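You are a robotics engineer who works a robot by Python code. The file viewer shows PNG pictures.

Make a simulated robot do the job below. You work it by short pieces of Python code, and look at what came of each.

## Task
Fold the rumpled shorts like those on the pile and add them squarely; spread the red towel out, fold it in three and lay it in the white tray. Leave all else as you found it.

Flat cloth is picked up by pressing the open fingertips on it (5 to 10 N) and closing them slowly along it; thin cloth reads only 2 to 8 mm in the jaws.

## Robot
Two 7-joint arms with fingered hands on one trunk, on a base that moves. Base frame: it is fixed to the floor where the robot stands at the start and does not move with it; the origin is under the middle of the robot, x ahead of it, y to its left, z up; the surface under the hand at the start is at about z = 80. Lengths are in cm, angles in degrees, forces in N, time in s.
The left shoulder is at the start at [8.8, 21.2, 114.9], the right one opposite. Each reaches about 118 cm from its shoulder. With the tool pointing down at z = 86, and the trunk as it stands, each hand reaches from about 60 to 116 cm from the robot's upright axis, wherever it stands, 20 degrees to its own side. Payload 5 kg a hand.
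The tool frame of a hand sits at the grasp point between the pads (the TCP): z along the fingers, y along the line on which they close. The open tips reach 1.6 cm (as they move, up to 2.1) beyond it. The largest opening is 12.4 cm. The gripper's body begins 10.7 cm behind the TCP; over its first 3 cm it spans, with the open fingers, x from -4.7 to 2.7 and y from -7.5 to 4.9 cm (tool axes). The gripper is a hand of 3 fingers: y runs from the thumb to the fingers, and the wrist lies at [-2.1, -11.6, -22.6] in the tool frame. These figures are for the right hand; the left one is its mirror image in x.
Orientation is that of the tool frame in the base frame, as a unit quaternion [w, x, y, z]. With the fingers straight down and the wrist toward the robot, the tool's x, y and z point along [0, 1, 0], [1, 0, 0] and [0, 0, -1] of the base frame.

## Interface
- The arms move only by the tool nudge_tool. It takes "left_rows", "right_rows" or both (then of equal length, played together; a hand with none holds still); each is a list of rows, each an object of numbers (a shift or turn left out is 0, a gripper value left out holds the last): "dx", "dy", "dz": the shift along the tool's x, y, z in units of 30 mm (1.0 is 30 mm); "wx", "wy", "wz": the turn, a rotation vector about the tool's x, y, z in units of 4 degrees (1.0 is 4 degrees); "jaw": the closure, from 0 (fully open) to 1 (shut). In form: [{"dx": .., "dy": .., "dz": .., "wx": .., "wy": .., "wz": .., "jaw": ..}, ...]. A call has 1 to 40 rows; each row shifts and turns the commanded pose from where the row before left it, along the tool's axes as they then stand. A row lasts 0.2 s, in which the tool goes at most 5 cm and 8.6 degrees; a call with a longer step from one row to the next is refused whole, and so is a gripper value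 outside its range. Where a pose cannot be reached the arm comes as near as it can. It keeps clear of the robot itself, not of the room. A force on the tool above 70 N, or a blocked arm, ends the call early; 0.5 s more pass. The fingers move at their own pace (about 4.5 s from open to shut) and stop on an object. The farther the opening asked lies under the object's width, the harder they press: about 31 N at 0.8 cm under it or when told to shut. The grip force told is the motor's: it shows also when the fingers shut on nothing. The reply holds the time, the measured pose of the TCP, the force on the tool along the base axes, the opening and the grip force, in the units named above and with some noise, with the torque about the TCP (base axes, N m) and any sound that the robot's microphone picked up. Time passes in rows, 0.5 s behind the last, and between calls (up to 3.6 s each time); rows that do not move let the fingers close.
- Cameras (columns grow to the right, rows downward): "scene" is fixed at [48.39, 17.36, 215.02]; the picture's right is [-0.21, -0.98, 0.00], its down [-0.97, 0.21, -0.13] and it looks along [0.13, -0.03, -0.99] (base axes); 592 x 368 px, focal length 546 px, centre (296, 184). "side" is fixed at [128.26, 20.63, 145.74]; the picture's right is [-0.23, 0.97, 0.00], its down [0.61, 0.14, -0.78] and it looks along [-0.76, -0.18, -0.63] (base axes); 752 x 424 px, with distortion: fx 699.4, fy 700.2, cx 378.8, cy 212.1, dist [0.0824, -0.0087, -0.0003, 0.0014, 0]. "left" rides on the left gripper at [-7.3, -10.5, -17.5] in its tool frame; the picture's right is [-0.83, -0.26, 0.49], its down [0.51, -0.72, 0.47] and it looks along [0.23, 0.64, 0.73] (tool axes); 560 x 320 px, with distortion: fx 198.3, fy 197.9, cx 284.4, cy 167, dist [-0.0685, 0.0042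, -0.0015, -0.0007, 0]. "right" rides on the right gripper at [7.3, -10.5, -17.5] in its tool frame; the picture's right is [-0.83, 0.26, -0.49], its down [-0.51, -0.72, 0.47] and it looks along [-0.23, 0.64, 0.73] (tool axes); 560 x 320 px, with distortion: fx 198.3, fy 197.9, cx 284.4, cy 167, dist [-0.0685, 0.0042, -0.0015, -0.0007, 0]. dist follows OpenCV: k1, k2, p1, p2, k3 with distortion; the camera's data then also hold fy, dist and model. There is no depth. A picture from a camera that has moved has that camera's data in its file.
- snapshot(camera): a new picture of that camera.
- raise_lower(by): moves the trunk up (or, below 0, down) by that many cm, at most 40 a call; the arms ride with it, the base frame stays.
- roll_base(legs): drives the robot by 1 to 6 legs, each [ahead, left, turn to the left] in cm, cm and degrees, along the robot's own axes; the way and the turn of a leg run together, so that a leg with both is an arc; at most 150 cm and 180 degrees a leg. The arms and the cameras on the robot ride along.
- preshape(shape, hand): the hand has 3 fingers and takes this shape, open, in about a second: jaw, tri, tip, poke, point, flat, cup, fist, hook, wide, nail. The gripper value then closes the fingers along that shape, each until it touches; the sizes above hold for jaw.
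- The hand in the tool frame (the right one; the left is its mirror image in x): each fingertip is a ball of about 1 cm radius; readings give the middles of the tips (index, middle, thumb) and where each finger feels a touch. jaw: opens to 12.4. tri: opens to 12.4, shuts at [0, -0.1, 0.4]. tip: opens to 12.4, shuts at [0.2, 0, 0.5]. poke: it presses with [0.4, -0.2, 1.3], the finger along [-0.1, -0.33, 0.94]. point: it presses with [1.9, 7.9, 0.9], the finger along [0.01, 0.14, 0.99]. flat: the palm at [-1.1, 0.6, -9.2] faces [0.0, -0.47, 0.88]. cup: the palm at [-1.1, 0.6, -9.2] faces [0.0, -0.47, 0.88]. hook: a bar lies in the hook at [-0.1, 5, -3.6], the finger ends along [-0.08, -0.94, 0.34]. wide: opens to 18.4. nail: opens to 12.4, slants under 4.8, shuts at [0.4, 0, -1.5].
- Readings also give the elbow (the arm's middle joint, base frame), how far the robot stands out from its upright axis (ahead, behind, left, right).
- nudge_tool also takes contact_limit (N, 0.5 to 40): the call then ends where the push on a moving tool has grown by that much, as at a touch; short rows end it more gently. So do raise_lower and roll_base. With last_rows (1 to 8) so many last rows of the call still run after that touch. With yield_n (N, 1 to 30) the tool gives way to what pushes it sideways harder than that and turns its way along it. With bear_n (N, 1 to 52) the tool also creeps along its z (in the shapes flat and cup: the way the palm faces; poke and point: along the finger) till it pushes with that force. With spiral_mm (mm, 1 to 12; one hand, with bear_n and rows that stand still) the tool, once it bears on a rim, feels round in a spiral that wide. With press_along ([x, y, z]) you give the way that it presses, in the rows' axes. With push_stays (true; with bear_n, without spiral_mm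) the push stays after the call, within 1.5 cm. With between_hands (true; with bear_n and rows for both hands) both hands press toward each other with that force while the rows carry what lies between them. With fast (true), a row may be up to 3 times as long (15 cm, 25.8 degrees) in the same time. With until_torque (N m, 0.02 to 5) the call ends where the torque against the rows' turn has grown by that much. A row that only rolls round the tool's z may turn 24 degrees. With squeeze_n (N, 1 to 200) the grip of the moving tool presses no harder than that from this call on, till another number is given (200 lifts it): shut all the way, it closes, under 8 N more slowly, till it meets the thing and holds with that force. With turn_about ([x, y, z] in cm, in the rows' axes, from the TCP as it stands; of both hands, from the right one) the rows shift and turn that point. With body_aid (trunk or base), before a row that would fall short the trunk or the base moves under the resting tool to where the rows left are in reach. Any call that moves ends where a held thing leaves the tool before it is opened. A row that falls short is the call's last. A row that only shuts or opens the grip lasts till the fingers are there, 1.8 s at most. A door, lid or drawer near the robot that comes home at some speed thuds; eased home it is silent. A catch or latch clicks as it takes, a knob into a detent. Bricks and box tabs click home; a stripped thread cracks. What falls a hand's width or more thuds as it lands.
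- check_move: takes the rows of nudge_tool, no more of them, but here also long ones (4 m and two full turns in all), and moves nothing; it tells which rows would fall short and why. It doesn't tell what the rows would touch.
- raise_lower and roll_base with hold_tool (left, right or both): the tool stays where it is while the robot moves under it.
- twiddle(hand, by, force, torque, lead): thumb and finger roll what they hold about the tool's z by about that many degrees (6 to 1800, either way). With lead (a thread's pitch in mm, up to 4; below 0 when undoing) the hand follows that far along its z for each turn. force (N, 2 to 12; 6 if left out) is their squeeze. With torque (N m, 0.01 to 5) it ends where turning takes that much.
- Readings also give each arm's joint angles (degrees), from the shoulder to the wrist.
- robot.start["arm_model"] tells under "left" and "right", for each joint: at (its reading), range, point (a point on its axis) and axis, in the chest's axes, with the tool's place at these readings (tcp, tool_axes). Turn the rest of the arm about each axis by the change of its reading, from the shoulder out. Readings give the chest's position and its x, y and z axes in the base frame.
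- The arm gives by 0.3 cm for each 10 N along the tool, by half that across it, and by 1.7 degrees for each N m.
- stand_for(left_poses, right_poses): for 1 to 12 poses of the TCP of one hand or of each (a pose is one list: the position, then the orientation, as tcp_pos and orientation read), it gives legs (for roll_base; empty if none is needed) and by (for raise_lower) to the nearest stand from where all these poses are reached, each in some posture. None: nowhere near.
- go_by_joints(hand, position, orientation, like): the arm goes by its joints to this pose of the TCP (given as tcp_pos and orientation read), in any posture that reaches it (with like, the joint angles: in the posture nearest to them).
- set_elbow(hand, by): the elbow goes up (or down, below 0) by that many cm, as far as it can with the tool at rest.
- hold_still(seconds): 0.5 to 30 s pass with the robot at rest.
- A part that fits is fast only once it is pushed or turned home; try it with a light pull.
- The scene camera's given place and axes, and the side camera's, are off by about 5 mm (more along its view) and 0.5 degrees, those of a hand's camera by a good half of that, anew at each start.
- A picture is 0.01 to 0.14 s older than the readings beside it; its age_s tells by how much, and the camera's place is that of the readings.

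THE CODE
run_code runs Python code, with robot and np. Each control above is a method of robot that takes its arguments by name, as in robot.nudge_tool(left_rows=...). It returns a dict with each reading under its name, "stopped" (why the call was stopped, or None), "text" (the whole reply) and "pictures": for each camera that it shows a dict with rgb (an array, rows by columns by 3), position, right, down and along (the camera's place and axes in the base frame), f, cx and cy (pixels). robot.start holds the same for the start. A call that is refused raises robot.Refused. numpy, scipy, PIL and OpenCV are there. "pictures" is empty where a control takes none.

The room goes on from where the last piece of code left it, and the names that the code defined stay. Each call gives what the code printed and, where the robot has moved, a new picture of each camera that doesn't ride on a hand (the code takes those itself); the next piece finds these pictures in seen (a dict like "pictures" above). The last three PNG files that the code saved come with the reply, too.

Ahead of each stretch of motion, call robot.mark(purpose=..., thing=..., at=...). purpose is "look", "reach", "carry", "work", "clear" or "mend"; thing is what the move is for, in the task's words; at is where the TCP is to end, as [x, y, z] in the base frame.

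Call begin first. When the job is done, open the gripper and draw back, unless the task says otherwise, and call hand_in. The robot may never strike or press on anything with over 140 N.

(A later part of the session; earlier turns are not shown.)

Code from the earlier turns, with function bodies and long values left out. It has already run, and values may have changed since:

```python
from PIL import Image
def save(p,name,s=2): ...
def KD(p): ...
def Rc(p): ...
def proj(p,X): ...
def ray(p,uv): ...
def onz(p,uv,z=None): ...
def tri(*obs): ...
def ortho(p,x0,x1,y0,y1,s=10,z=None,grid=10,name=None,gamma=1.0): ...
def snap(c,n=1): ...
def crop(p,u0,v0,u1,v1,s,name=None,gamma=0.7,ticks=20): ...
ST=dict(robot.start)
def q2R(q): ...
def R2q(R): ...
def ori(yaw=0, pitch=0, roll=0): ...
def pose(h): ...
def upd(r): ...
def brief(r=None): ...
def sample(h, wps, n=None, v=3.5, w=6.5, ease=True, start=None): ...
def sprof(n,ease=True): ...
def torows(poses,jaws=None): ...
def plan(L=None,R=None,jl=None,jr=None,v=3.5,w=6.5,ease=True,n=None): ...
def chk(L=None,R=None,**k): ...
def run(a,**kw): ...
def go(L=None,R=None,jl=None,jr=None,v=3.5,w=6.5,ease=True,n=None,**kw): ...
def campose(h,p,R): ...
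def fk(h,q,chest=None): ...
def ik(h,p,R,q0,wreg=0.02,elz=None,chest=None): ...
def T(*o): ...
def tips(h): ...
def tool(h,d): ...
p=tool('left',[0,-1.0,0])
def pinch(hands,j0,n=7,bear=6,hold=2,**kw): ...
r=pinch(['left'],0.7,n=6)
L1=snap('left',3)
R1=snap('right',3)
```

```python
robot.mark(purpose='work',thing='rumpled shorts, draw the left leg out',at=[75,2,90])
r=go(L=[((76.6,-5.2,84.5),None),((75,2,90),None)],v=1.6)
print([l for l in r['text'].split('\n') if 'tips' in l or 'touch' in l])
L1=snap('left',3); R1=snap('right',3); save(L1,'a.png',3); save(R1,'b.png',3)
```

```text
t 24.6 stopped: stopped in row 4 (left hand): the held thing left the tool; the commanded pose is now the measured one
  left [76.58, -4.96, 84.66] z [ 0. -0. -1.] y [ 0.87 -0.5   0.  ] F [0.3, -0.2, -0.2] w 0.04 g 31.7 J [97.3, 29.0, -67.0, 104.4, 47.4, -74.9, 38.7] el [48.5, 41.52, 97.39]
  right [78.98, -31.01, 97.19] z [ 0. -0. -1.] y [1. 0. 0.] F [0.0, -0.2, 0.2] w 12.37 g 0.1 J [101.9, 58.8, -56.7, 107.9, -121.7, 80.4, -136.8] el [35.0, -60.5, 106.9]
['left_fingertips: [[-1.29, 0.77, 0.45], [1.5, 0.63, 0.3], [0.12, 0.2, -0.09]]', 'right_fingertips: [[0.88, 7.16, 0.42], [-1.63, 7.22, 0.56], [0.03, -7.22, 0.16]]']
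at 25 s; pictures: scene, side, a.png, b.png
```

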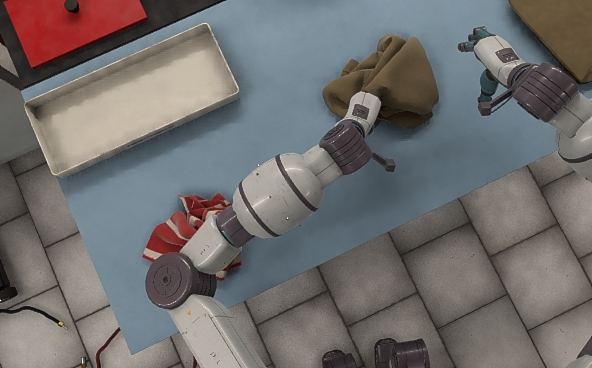

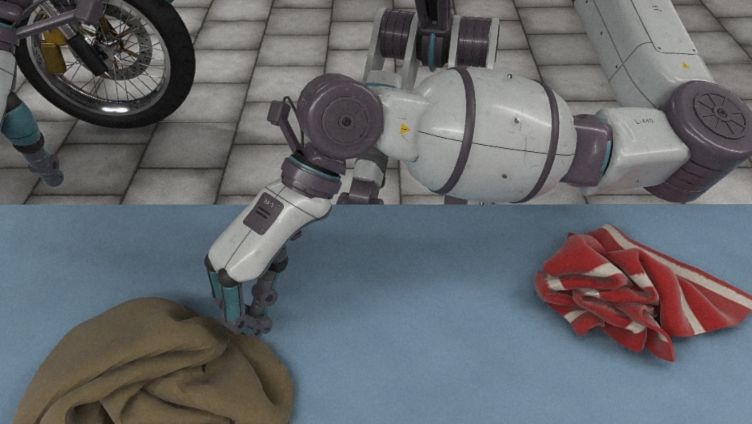

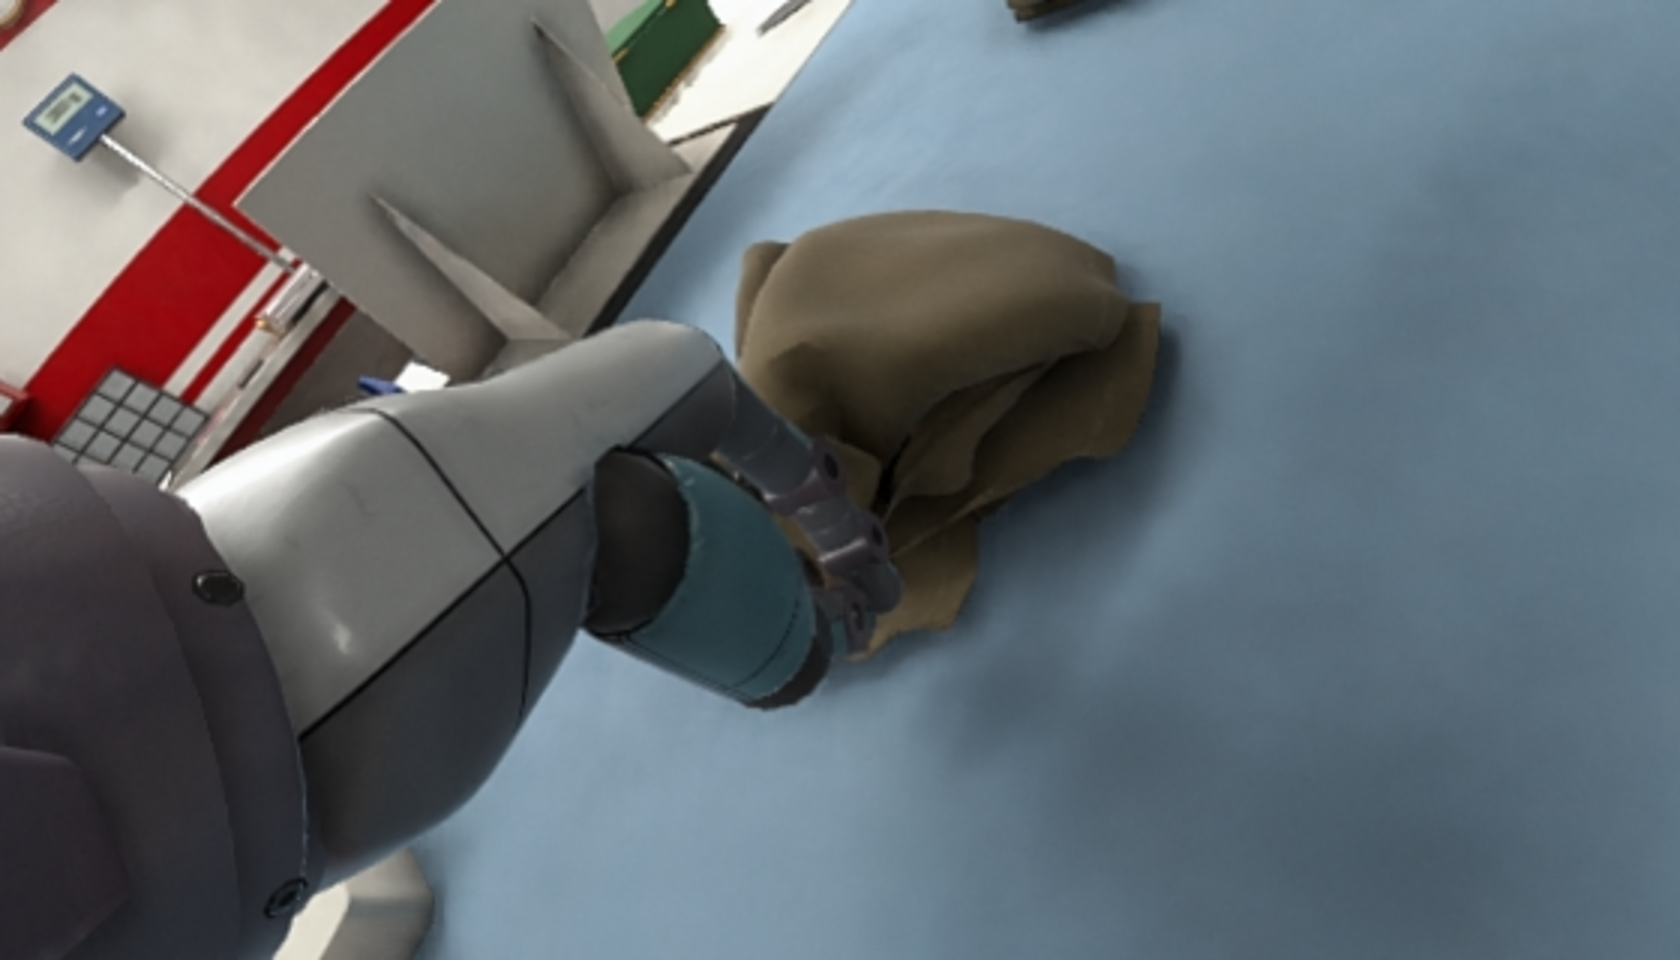

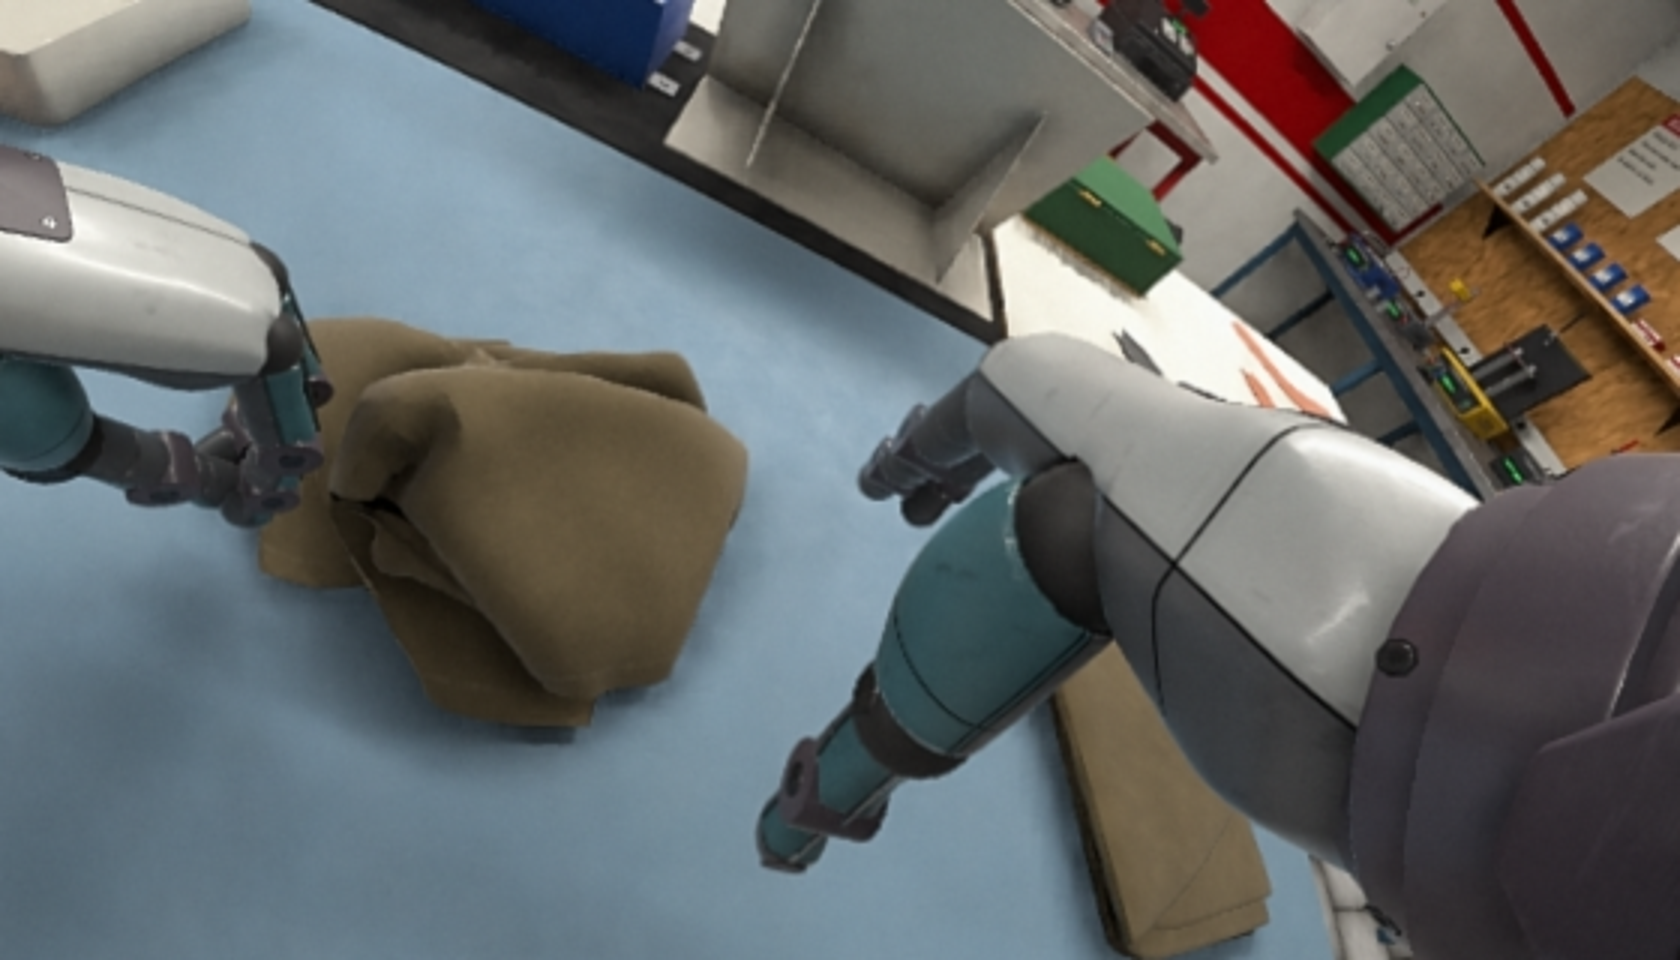

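```python
a=ortho(R1,66,96,-30,10,20,z=80.5,grid=5,gamma=.6); b=ortho(L1,66,96,-30,10,20,z=80.5,grid=5,gamma=.6)
Image.fromarray(np.hstack([a,b])).save('a.png')
crop(L1,250,130,400,250,9,'b.png',gamma=.55);
D1=snap('side',4); crop(D1,120,280,340,424,6,'c.png',gamma=.6);
```

```text
at 25 s; pictures: a.png, b.png, c.png
```

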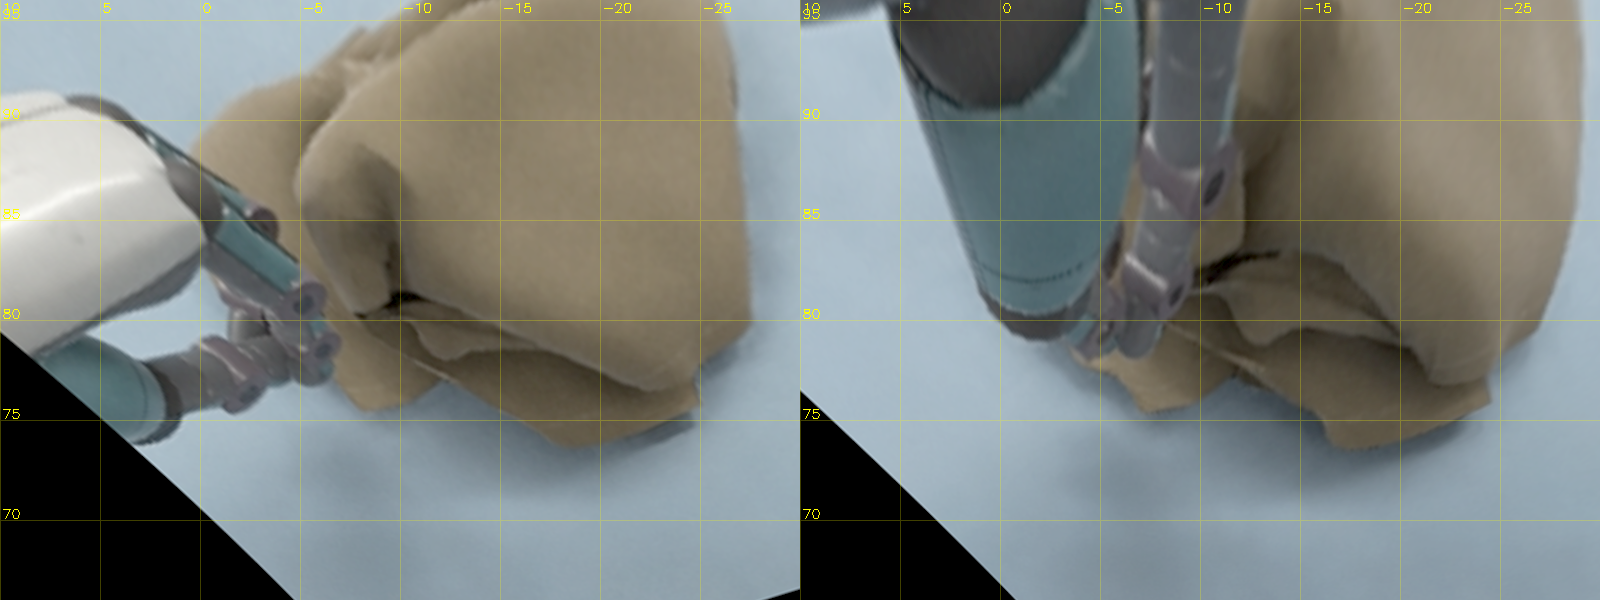

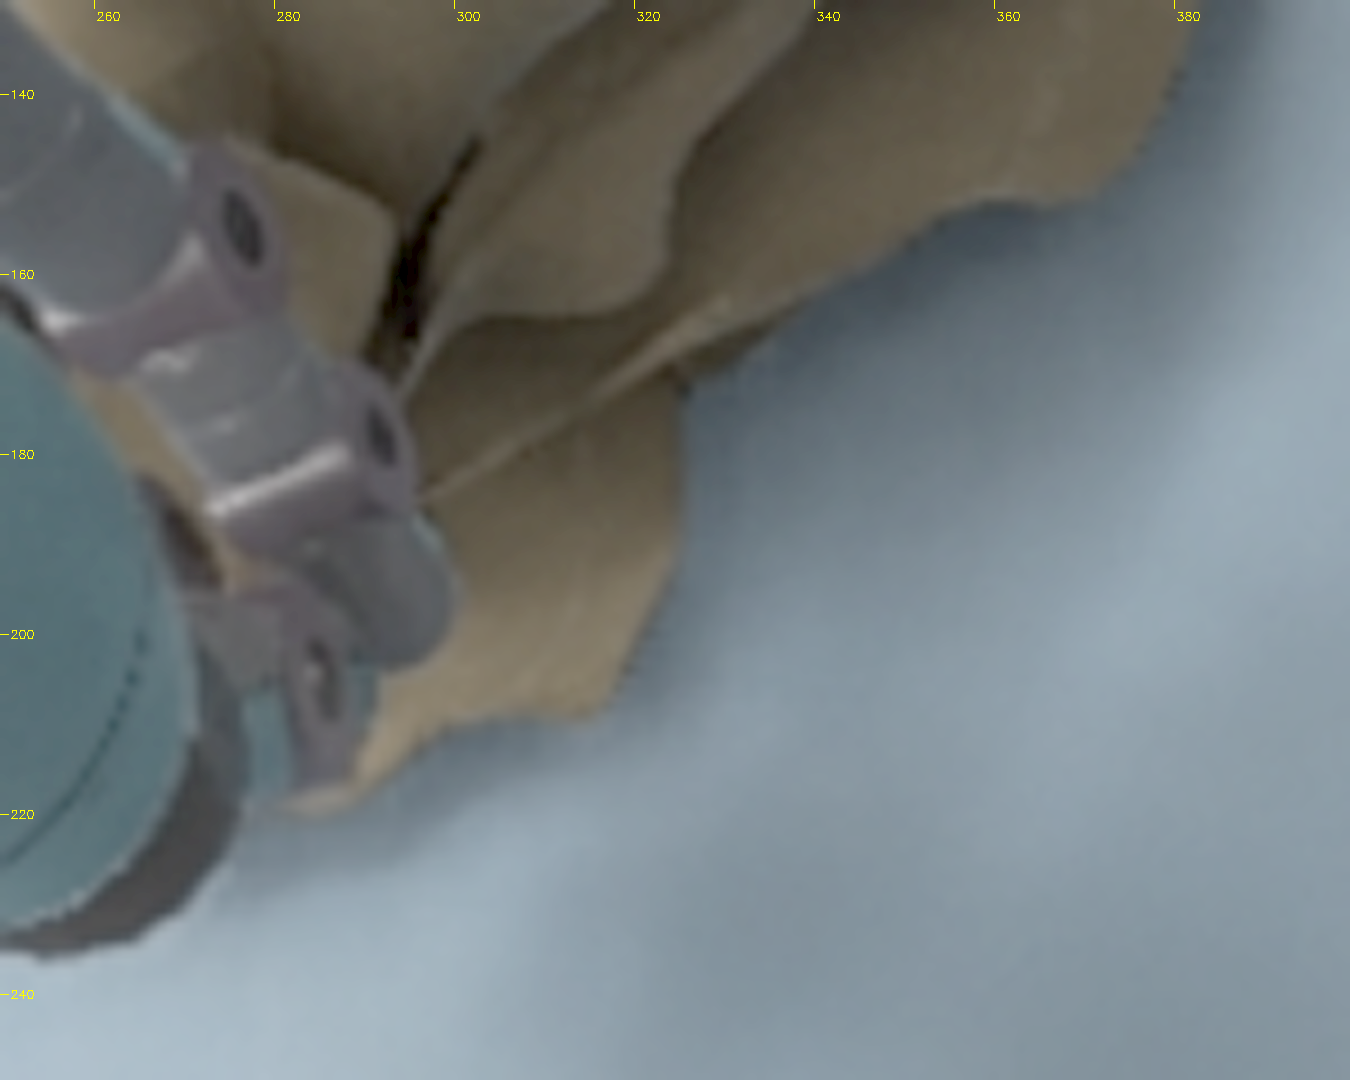

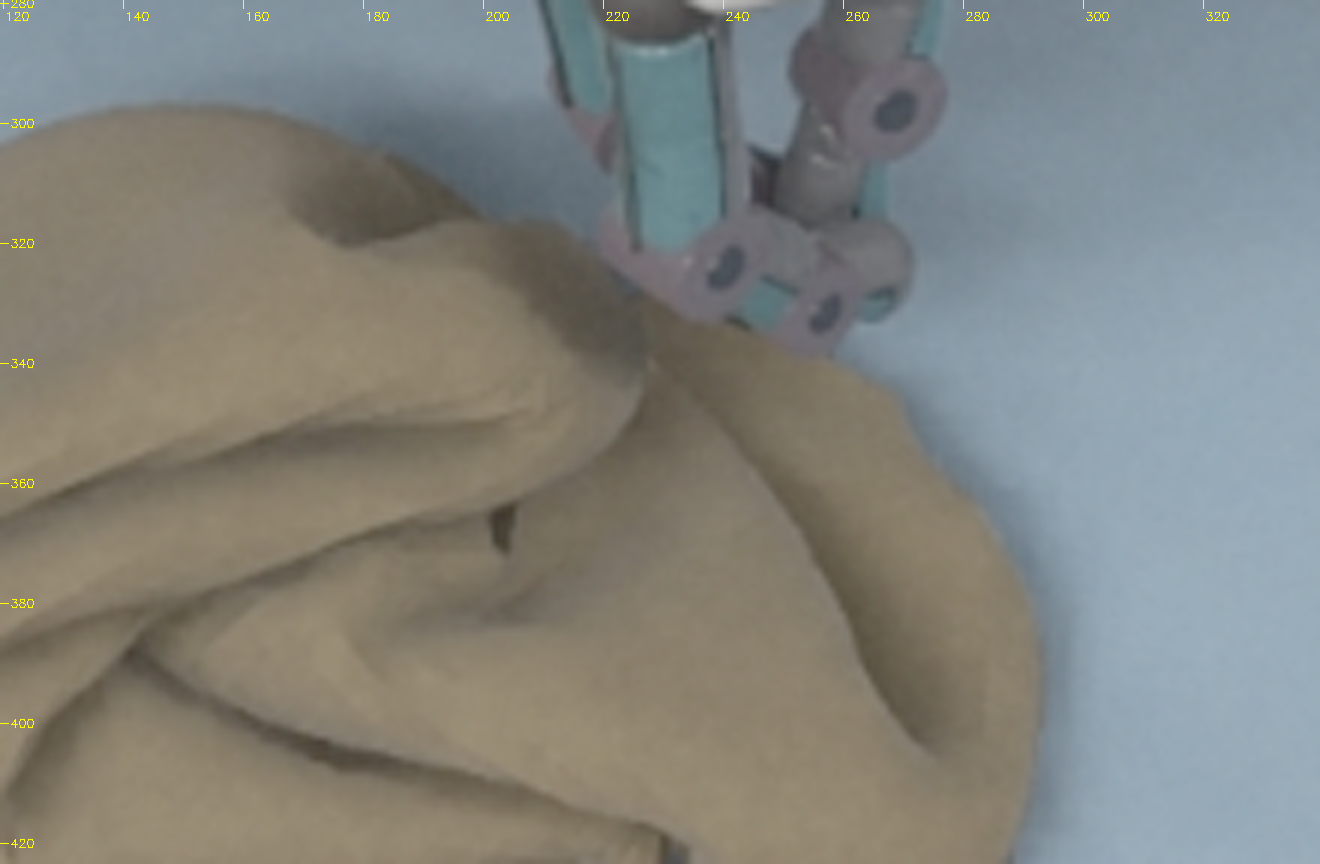

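```python
def down(hands,z=80.6,lim=4,v=0.45):
    k={('L' if h=='left' else 'R'):[((pose(h)[0][0],pose(h)[0][1],z),None)] for h in hands}
    return go(**k,v=v,ease=False,contact_limit=lim)
robot.mark(purpose='mend',thing='rumpled shorts, grip the hem corner again',at=[79.6,-4.5,81.5])
wp=[((77.5,-3.5,87),ori(15)),((79.4,-4.3,85.5),ori(46)),((79.6,-4.5,83),ori(48))]
chk(L=wp)
go(L=wp,jl=0.52,n=16)
down(['left'])
L1=snap('left',2); R1=snap('right',2); crop(L1,200,100,420,310,5,'a.png'); crop(R1,0,80,260,260,6,'b.png'); print(tips('left'))
```

```text
every row is in reach
left fingertips at the last pose, as now bent (base frame): [[81.1, -4.8, 82.6], [78.9, -3.1, 82.7], [79.8, -4.4, 83.1]]
t 28.2 stopped: None
  left [79.69, -4.52, 82.96] z [-0. -0. -1.] y [ 0.67  0.74 -0.  ] F [0.3, 0.0, 0.3] w 5.98 g 0.0 J [106.0, 14.1, -79.1, 89.5, 39.3, -113.0, 111.9] el [54.09, 29.43, 101.8]
  right [78.98, -31.01, 97.18] z [ 0. -0. -1.] y [1. 0. 0.] F [0.0, -0.1, 0.3] w 12.37 g 0.0 J [101.8, 58.7, -56.8, 107.9, -121.8, 80.3, -136.7] el [35.0, -60.5, 106.9]
t 29.7 stopped: stopped in row 5 (left hand): the force on the tool changed by as much as was asked; the commanded pose now lies on the row's line, as far along as the tool got
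  left [79.71, -4.56, 81.94] z [ 0.  0. -1.] y [0.67 0.74 0.  ] F [0.3, -0.3, 0.9] w 5.98 g 0.2 J [109.2, 14.5, -84.5, 89.2, 43.6, -109.8, 115.3] el [54.7, 29.69, 104.0]
  right [78.98, -31.02, 97.17] z [ 0. -0. -1.] y [1. 0. 0.] F [-0.3, 0.0, 0.5] w 12.37 g 0.2 J [101.8, 58.7, -56.7, 107.9, -121.7, 80.4, -136.8] el [35.0, -60.5, 106.9]
[[83.  -2.2 81.5]
 [81.2 -0.5 81.5]
 [77.  -7.6 81.6]]
at 30 s; pictures: scene, side, a.png, b.png
```

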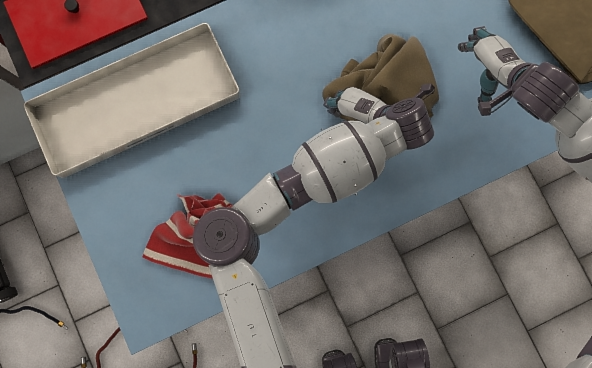

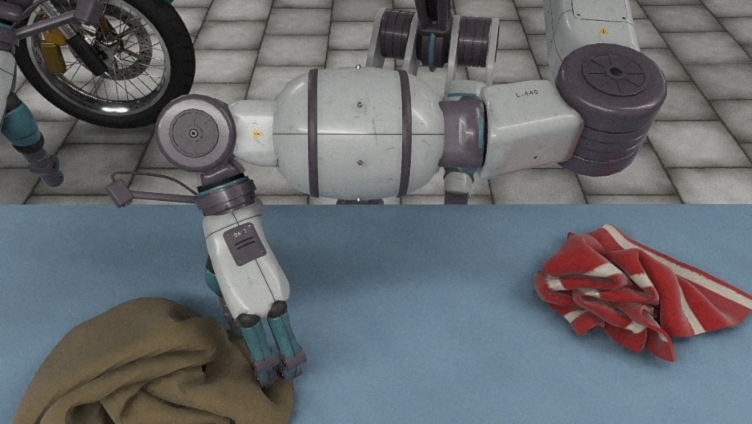

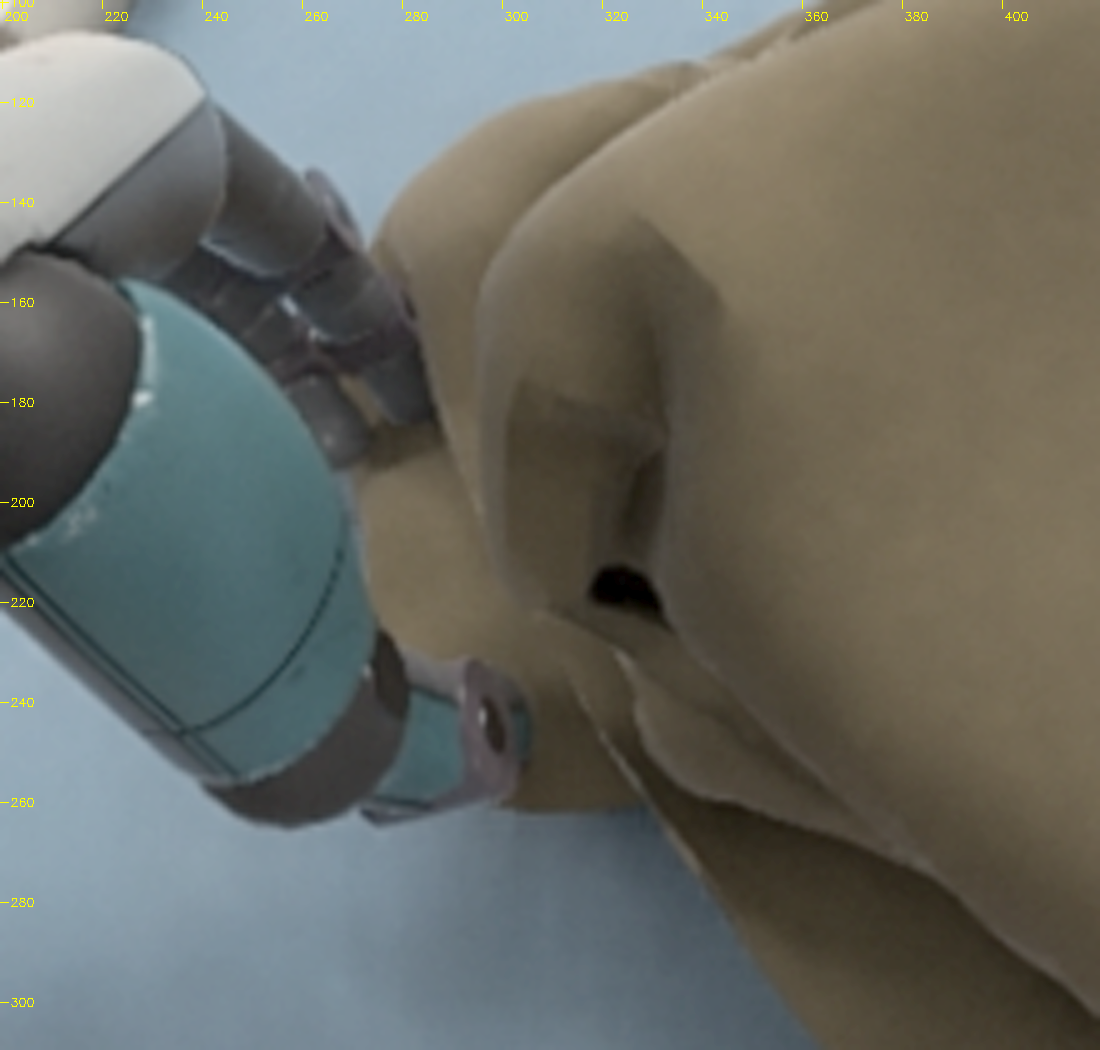

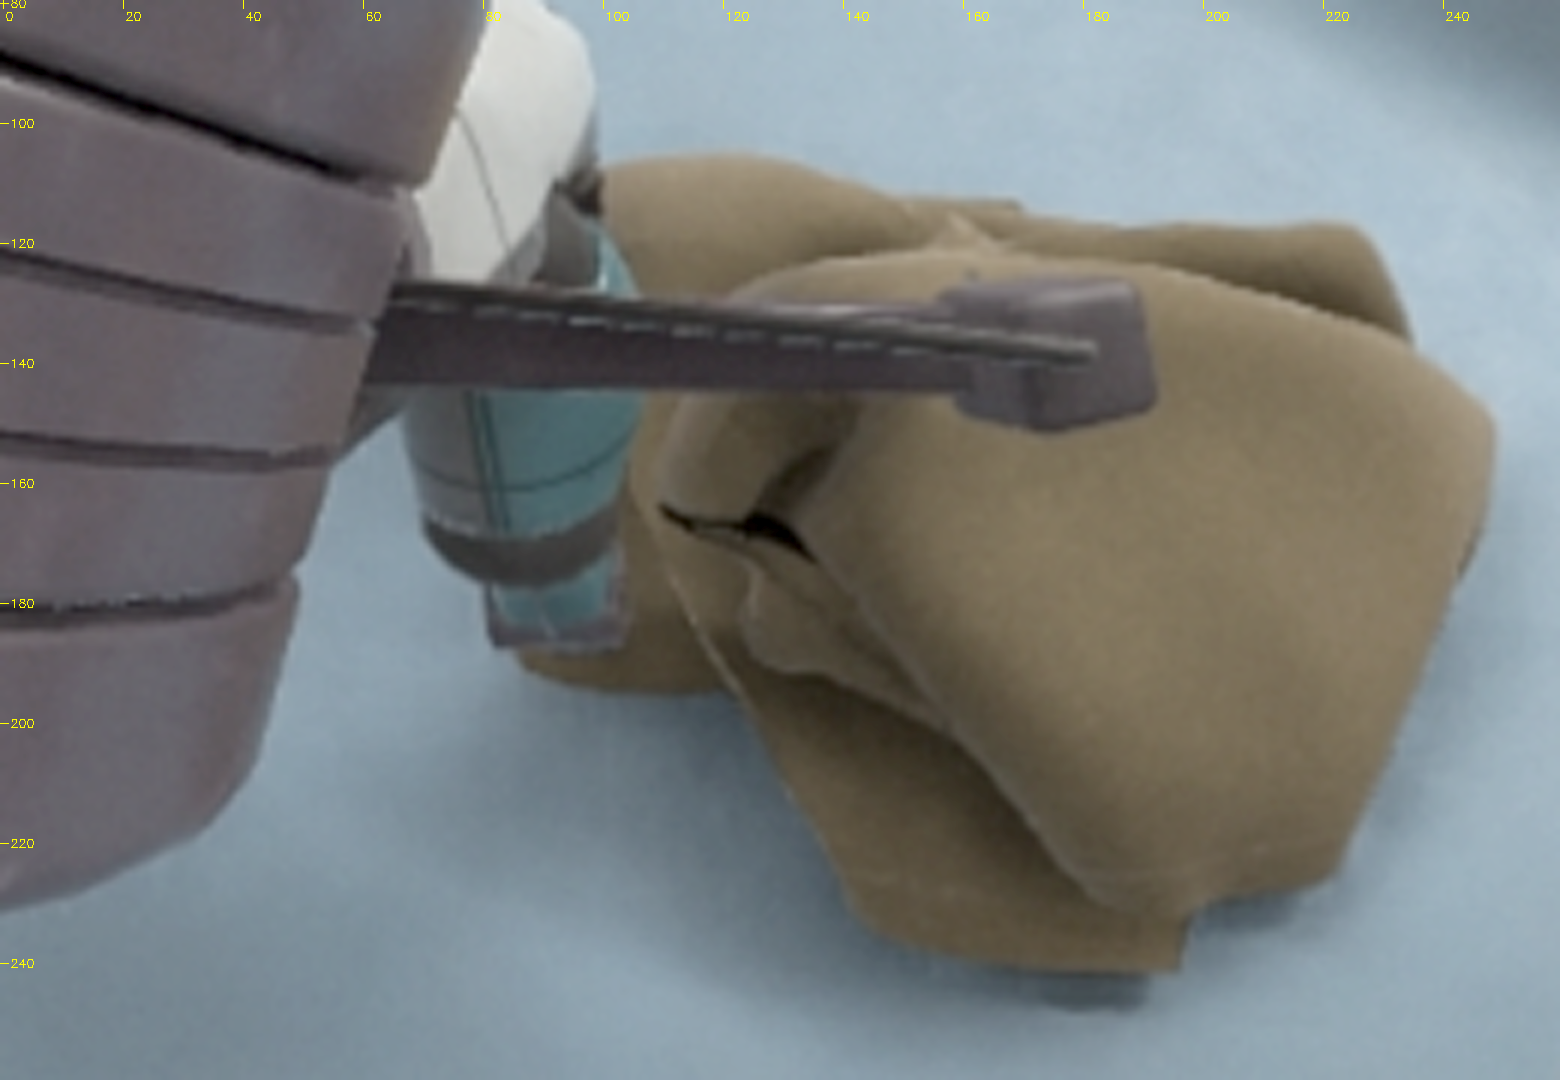

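```python
def pinch(hands,j0,n=12,bear=8,hold=2,pre=3,j1=1.0,**kw):
    a={h+'_rows':[{'jaw':float(j0)}]*pre+[{'jaw':float(j)} for j in np.linspace(j0,j1,n+1)[1:]]+[{'jaw':float(j1)}]*hold for h in hands}
    r=upd(robot.nudge_tool(**a,bear_n=bear,**kw)); brief(r); 
    for l in r['text'].split('\n'):
        if 'touch' in l or 'fingertips' in l or 'sound' in l or 'bear' in l or 'push' in l: print(l)
    return r
r=pinch(['left'],0.52,n=13)
L1=snap('left',2); D1=snap('side',2); crop(L1,200,100,420,310,5,'a.png'); crop(D1,160,260,340,424,6,'b.png');
```

```text
t 35.6 stopped: None
  left [79.67, -4.58, 81.76] z [ 0.01 -0.   -1.  ] y [0.67 0.74 0.  ] F [1.5, 0.3, 8.4] w 0.88 g 31.1 J [108.9, 14.6, -84.4, 89.3, 43.2, -109.7, 115.3] el [54.61, 29.81, 103.81]
  right [78.94, -31.04, 97.22] z [ 0. -0. -1.] y [ 1. -0.  0.] F [-0.1, 0.0, 0.4] w 12.37 g 0.0 J [101.8, 58.7, -56.7, 107.9, -121.7, 80.4, -136.8] el [35.0, -60.5, 106.9]
left_fingertips: [[-0.83, 1.51, 0.35], [1.61, 1.17, 0.25], [-0.21, -0.5, 0.1]]
right_fingertips: [[0.88, 7.16, 0.42], [-1.63, 7.22, 0.56], [0.03, -7.22, 0.16]]
at 36 s; pictures: scene, side, a.png, b.png
```

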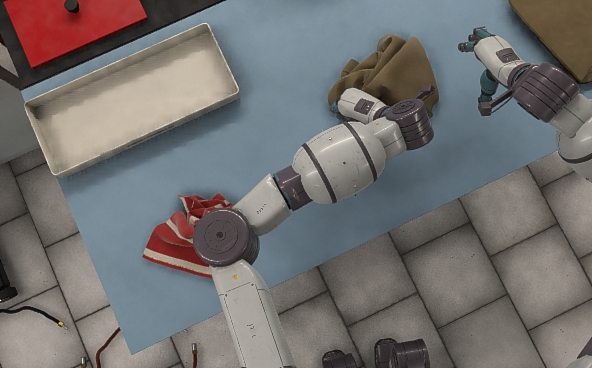

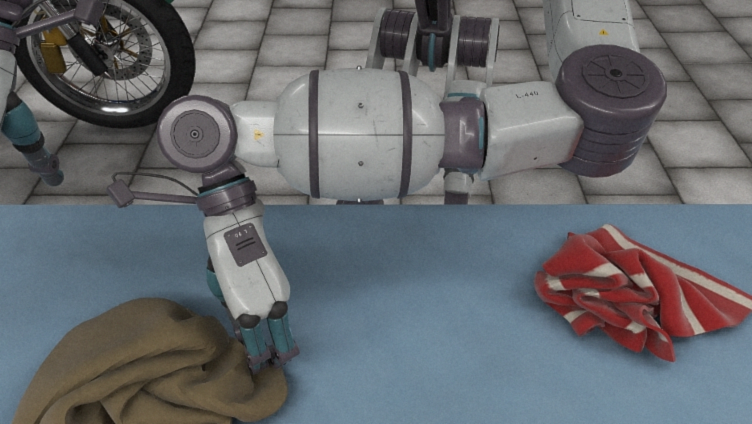

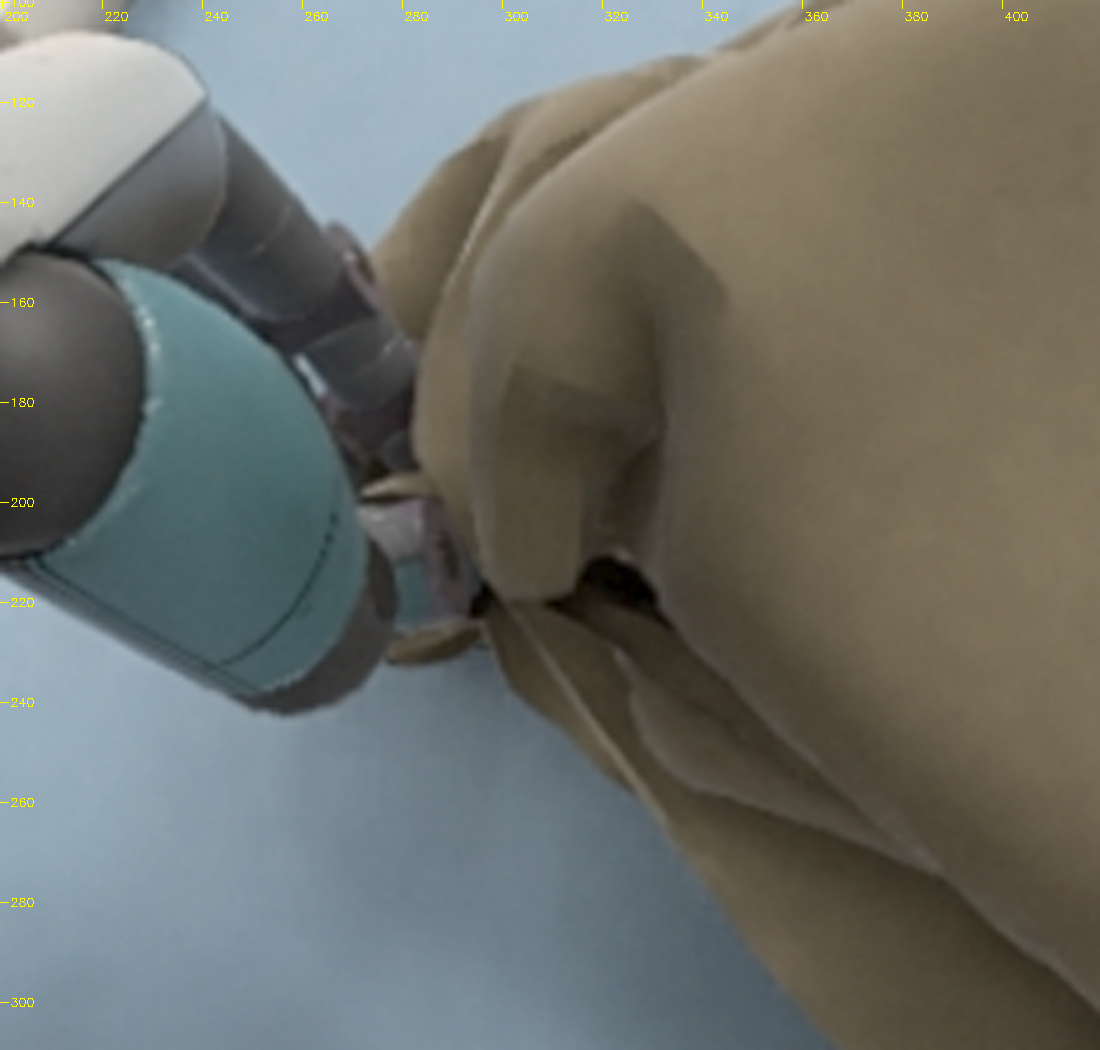

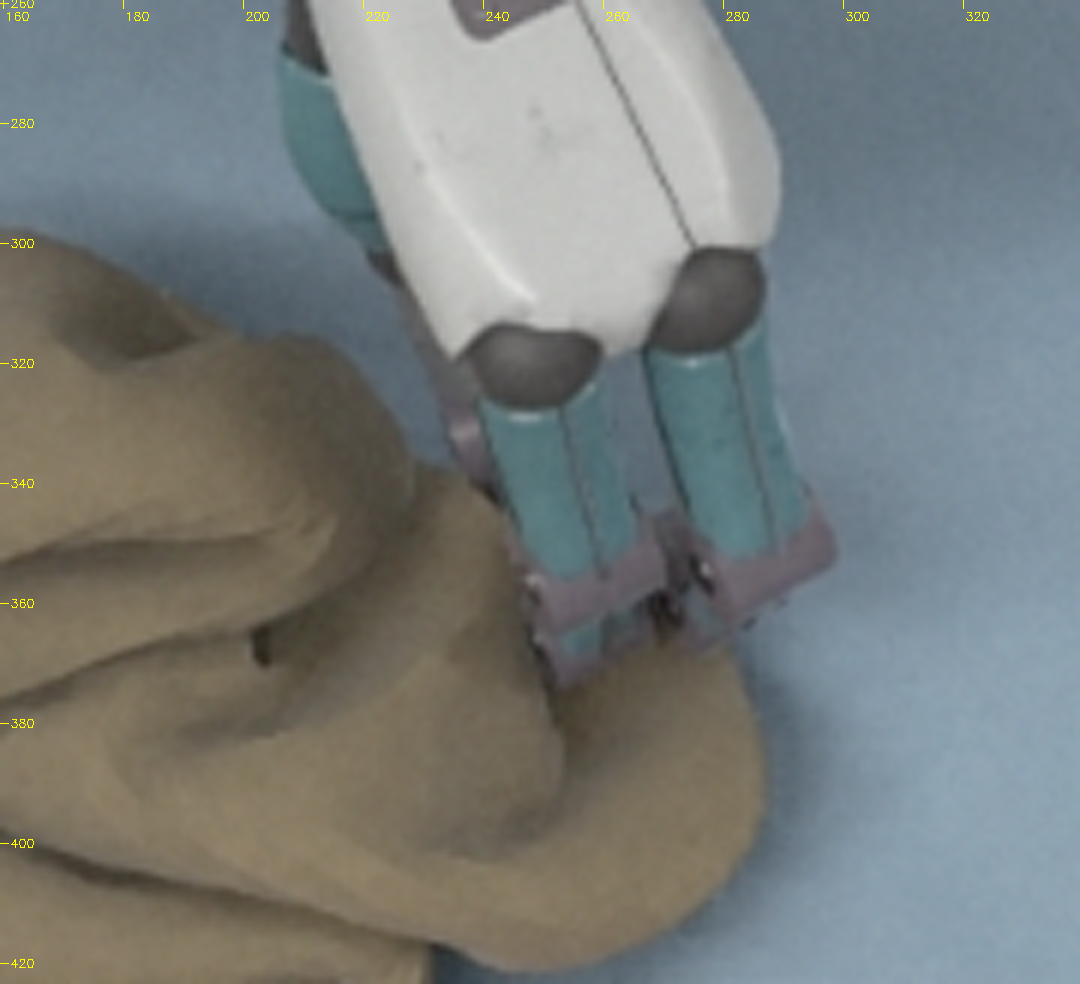

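```python
def ftl(r): print([l for l in r['text'].split('\n') if 'tips' in l or 'touch' in l or 'sound' in l or 'heard' in l])
robot.mark(purpose='work',thing='rumpled shorts, draw the left leg out',at=[75,9,92])
r=go(L=[((79,-3,85),ori(44)),((75,9,92),ori(10))],v=1.8,w=5); ftl(r)
L1=snap('left',3); R1=snap('right',3); save(L1,'a.png',3); save(R1,'b.png',3)
```

```text
t 38.6 stopped: None
  left [75.0, 8.98, 91.57] z [-0.01  0.   -1.  ] y [ 0.98  0.17 -0.01] F [0.5, -0.4, -0.7] w 0.22 g 31.5 J [119.3, 41.5, -86.5, 114.4, 51.6, -87.6, 82.8] el [46.9, 50.19, 112.7]
  right [79.02, -31.08, 97.13] z [ 0.  0. -1.] y [ 1. -0.  0.] F [-0.1, 0.0, 0.5] w 12.37 g 0.1 J [101.8, 58.8, -56.8, 107.9, -121.7, 80.3, -136.7] el [35.0, -60.5, 106.9]
['left_fingertips: [[-1.3, 1.35, 0.5], [1.57, 0.77, 0.33], [-0.4, -0.44, 0.2]]', 'right_fingertips: [[0.88, 7.16, 0.42], [-1.63, 7.22, 0.56], [0.03, -7.22, 0.16]]']
at 39 s; pictures: scene, side, a.png, b.png
```

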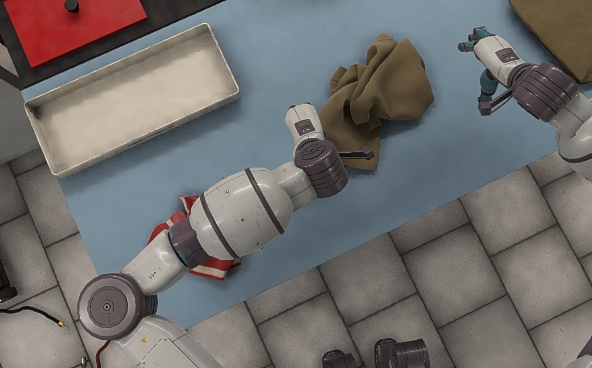

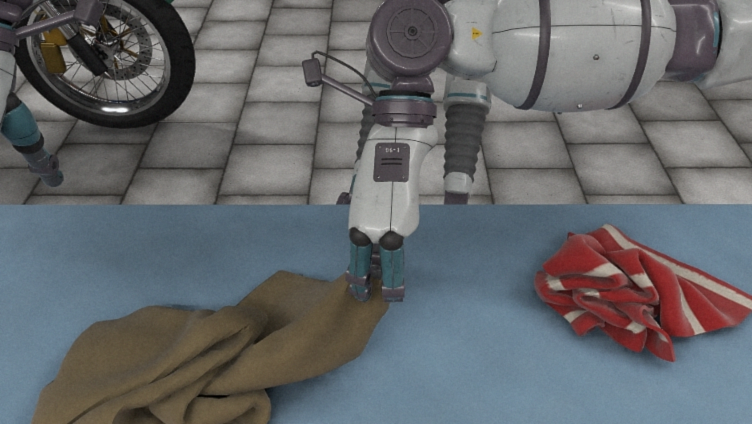

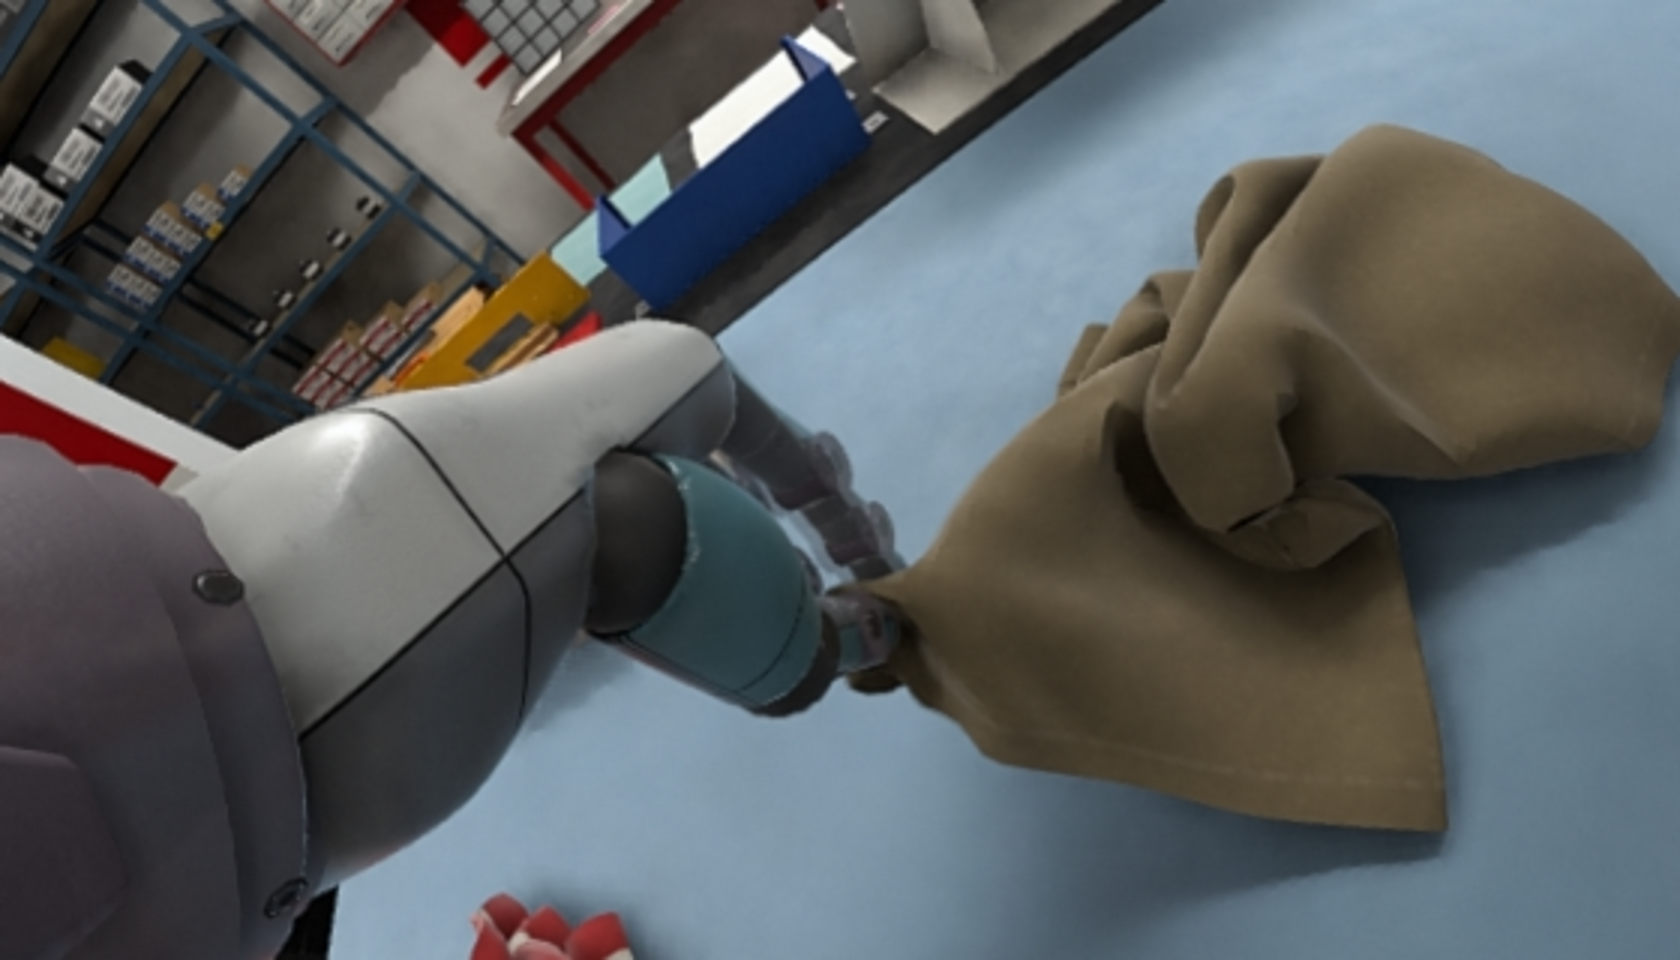

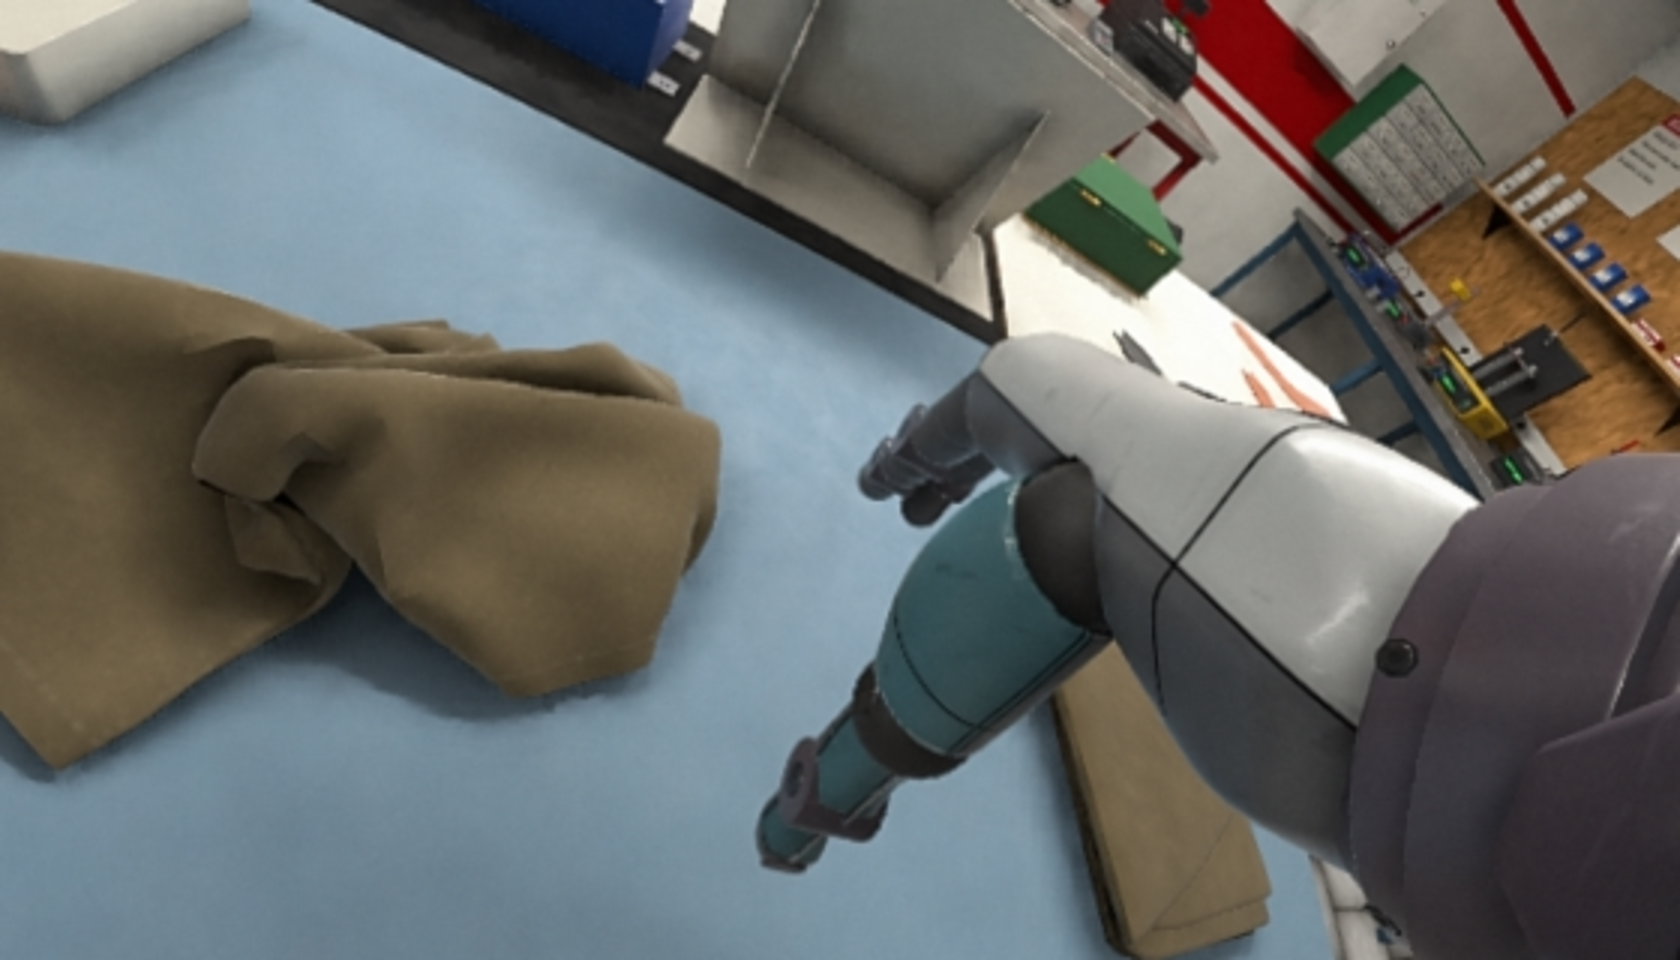

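```python
S1=snap('scene',6); L1=snap('left',4); D1=snap('side',4); r=upd(robot.snapshot(camera='right')); R1=r['pictures']['right']; brief(); ftl(r)
crop(L1,330,30,560,210,7,'a.png',gamma=.6)
ortho(S1,60,110,-35,15,20,z=82,grid=5,name='b.png',gamma=.65);
crop(R1,40,90,260,250,7,'c.png',gamma=.6);
```

```text
t 38.6 stopped: None
  left [75.0, 8.98, 91.57] z [-0.01  0.   -1.  ] y [ 0.98  0.17 -0.01] F [0.5, -0.4, -0.7] w 0.22 g 31.5 J [119.3, 41.5, -86.5, 114.4, 51.6, -87.6, 82.8] el [46.9, 50.19, 112.7]
  right [79.02, -31.08, 97.13] z [ 0.  0. -1.] y [ 1. -0.  0.] F [-0.1, 0.0, 0.5] w 12.37 g 0.1 J [101.8, 58.8, -56.8, 107.9, -121.7, 80.3, -136.7] el [35.0, -60.5, 106.9]
[]
at 39 s; pictures: a.png, b.png, c.png
```

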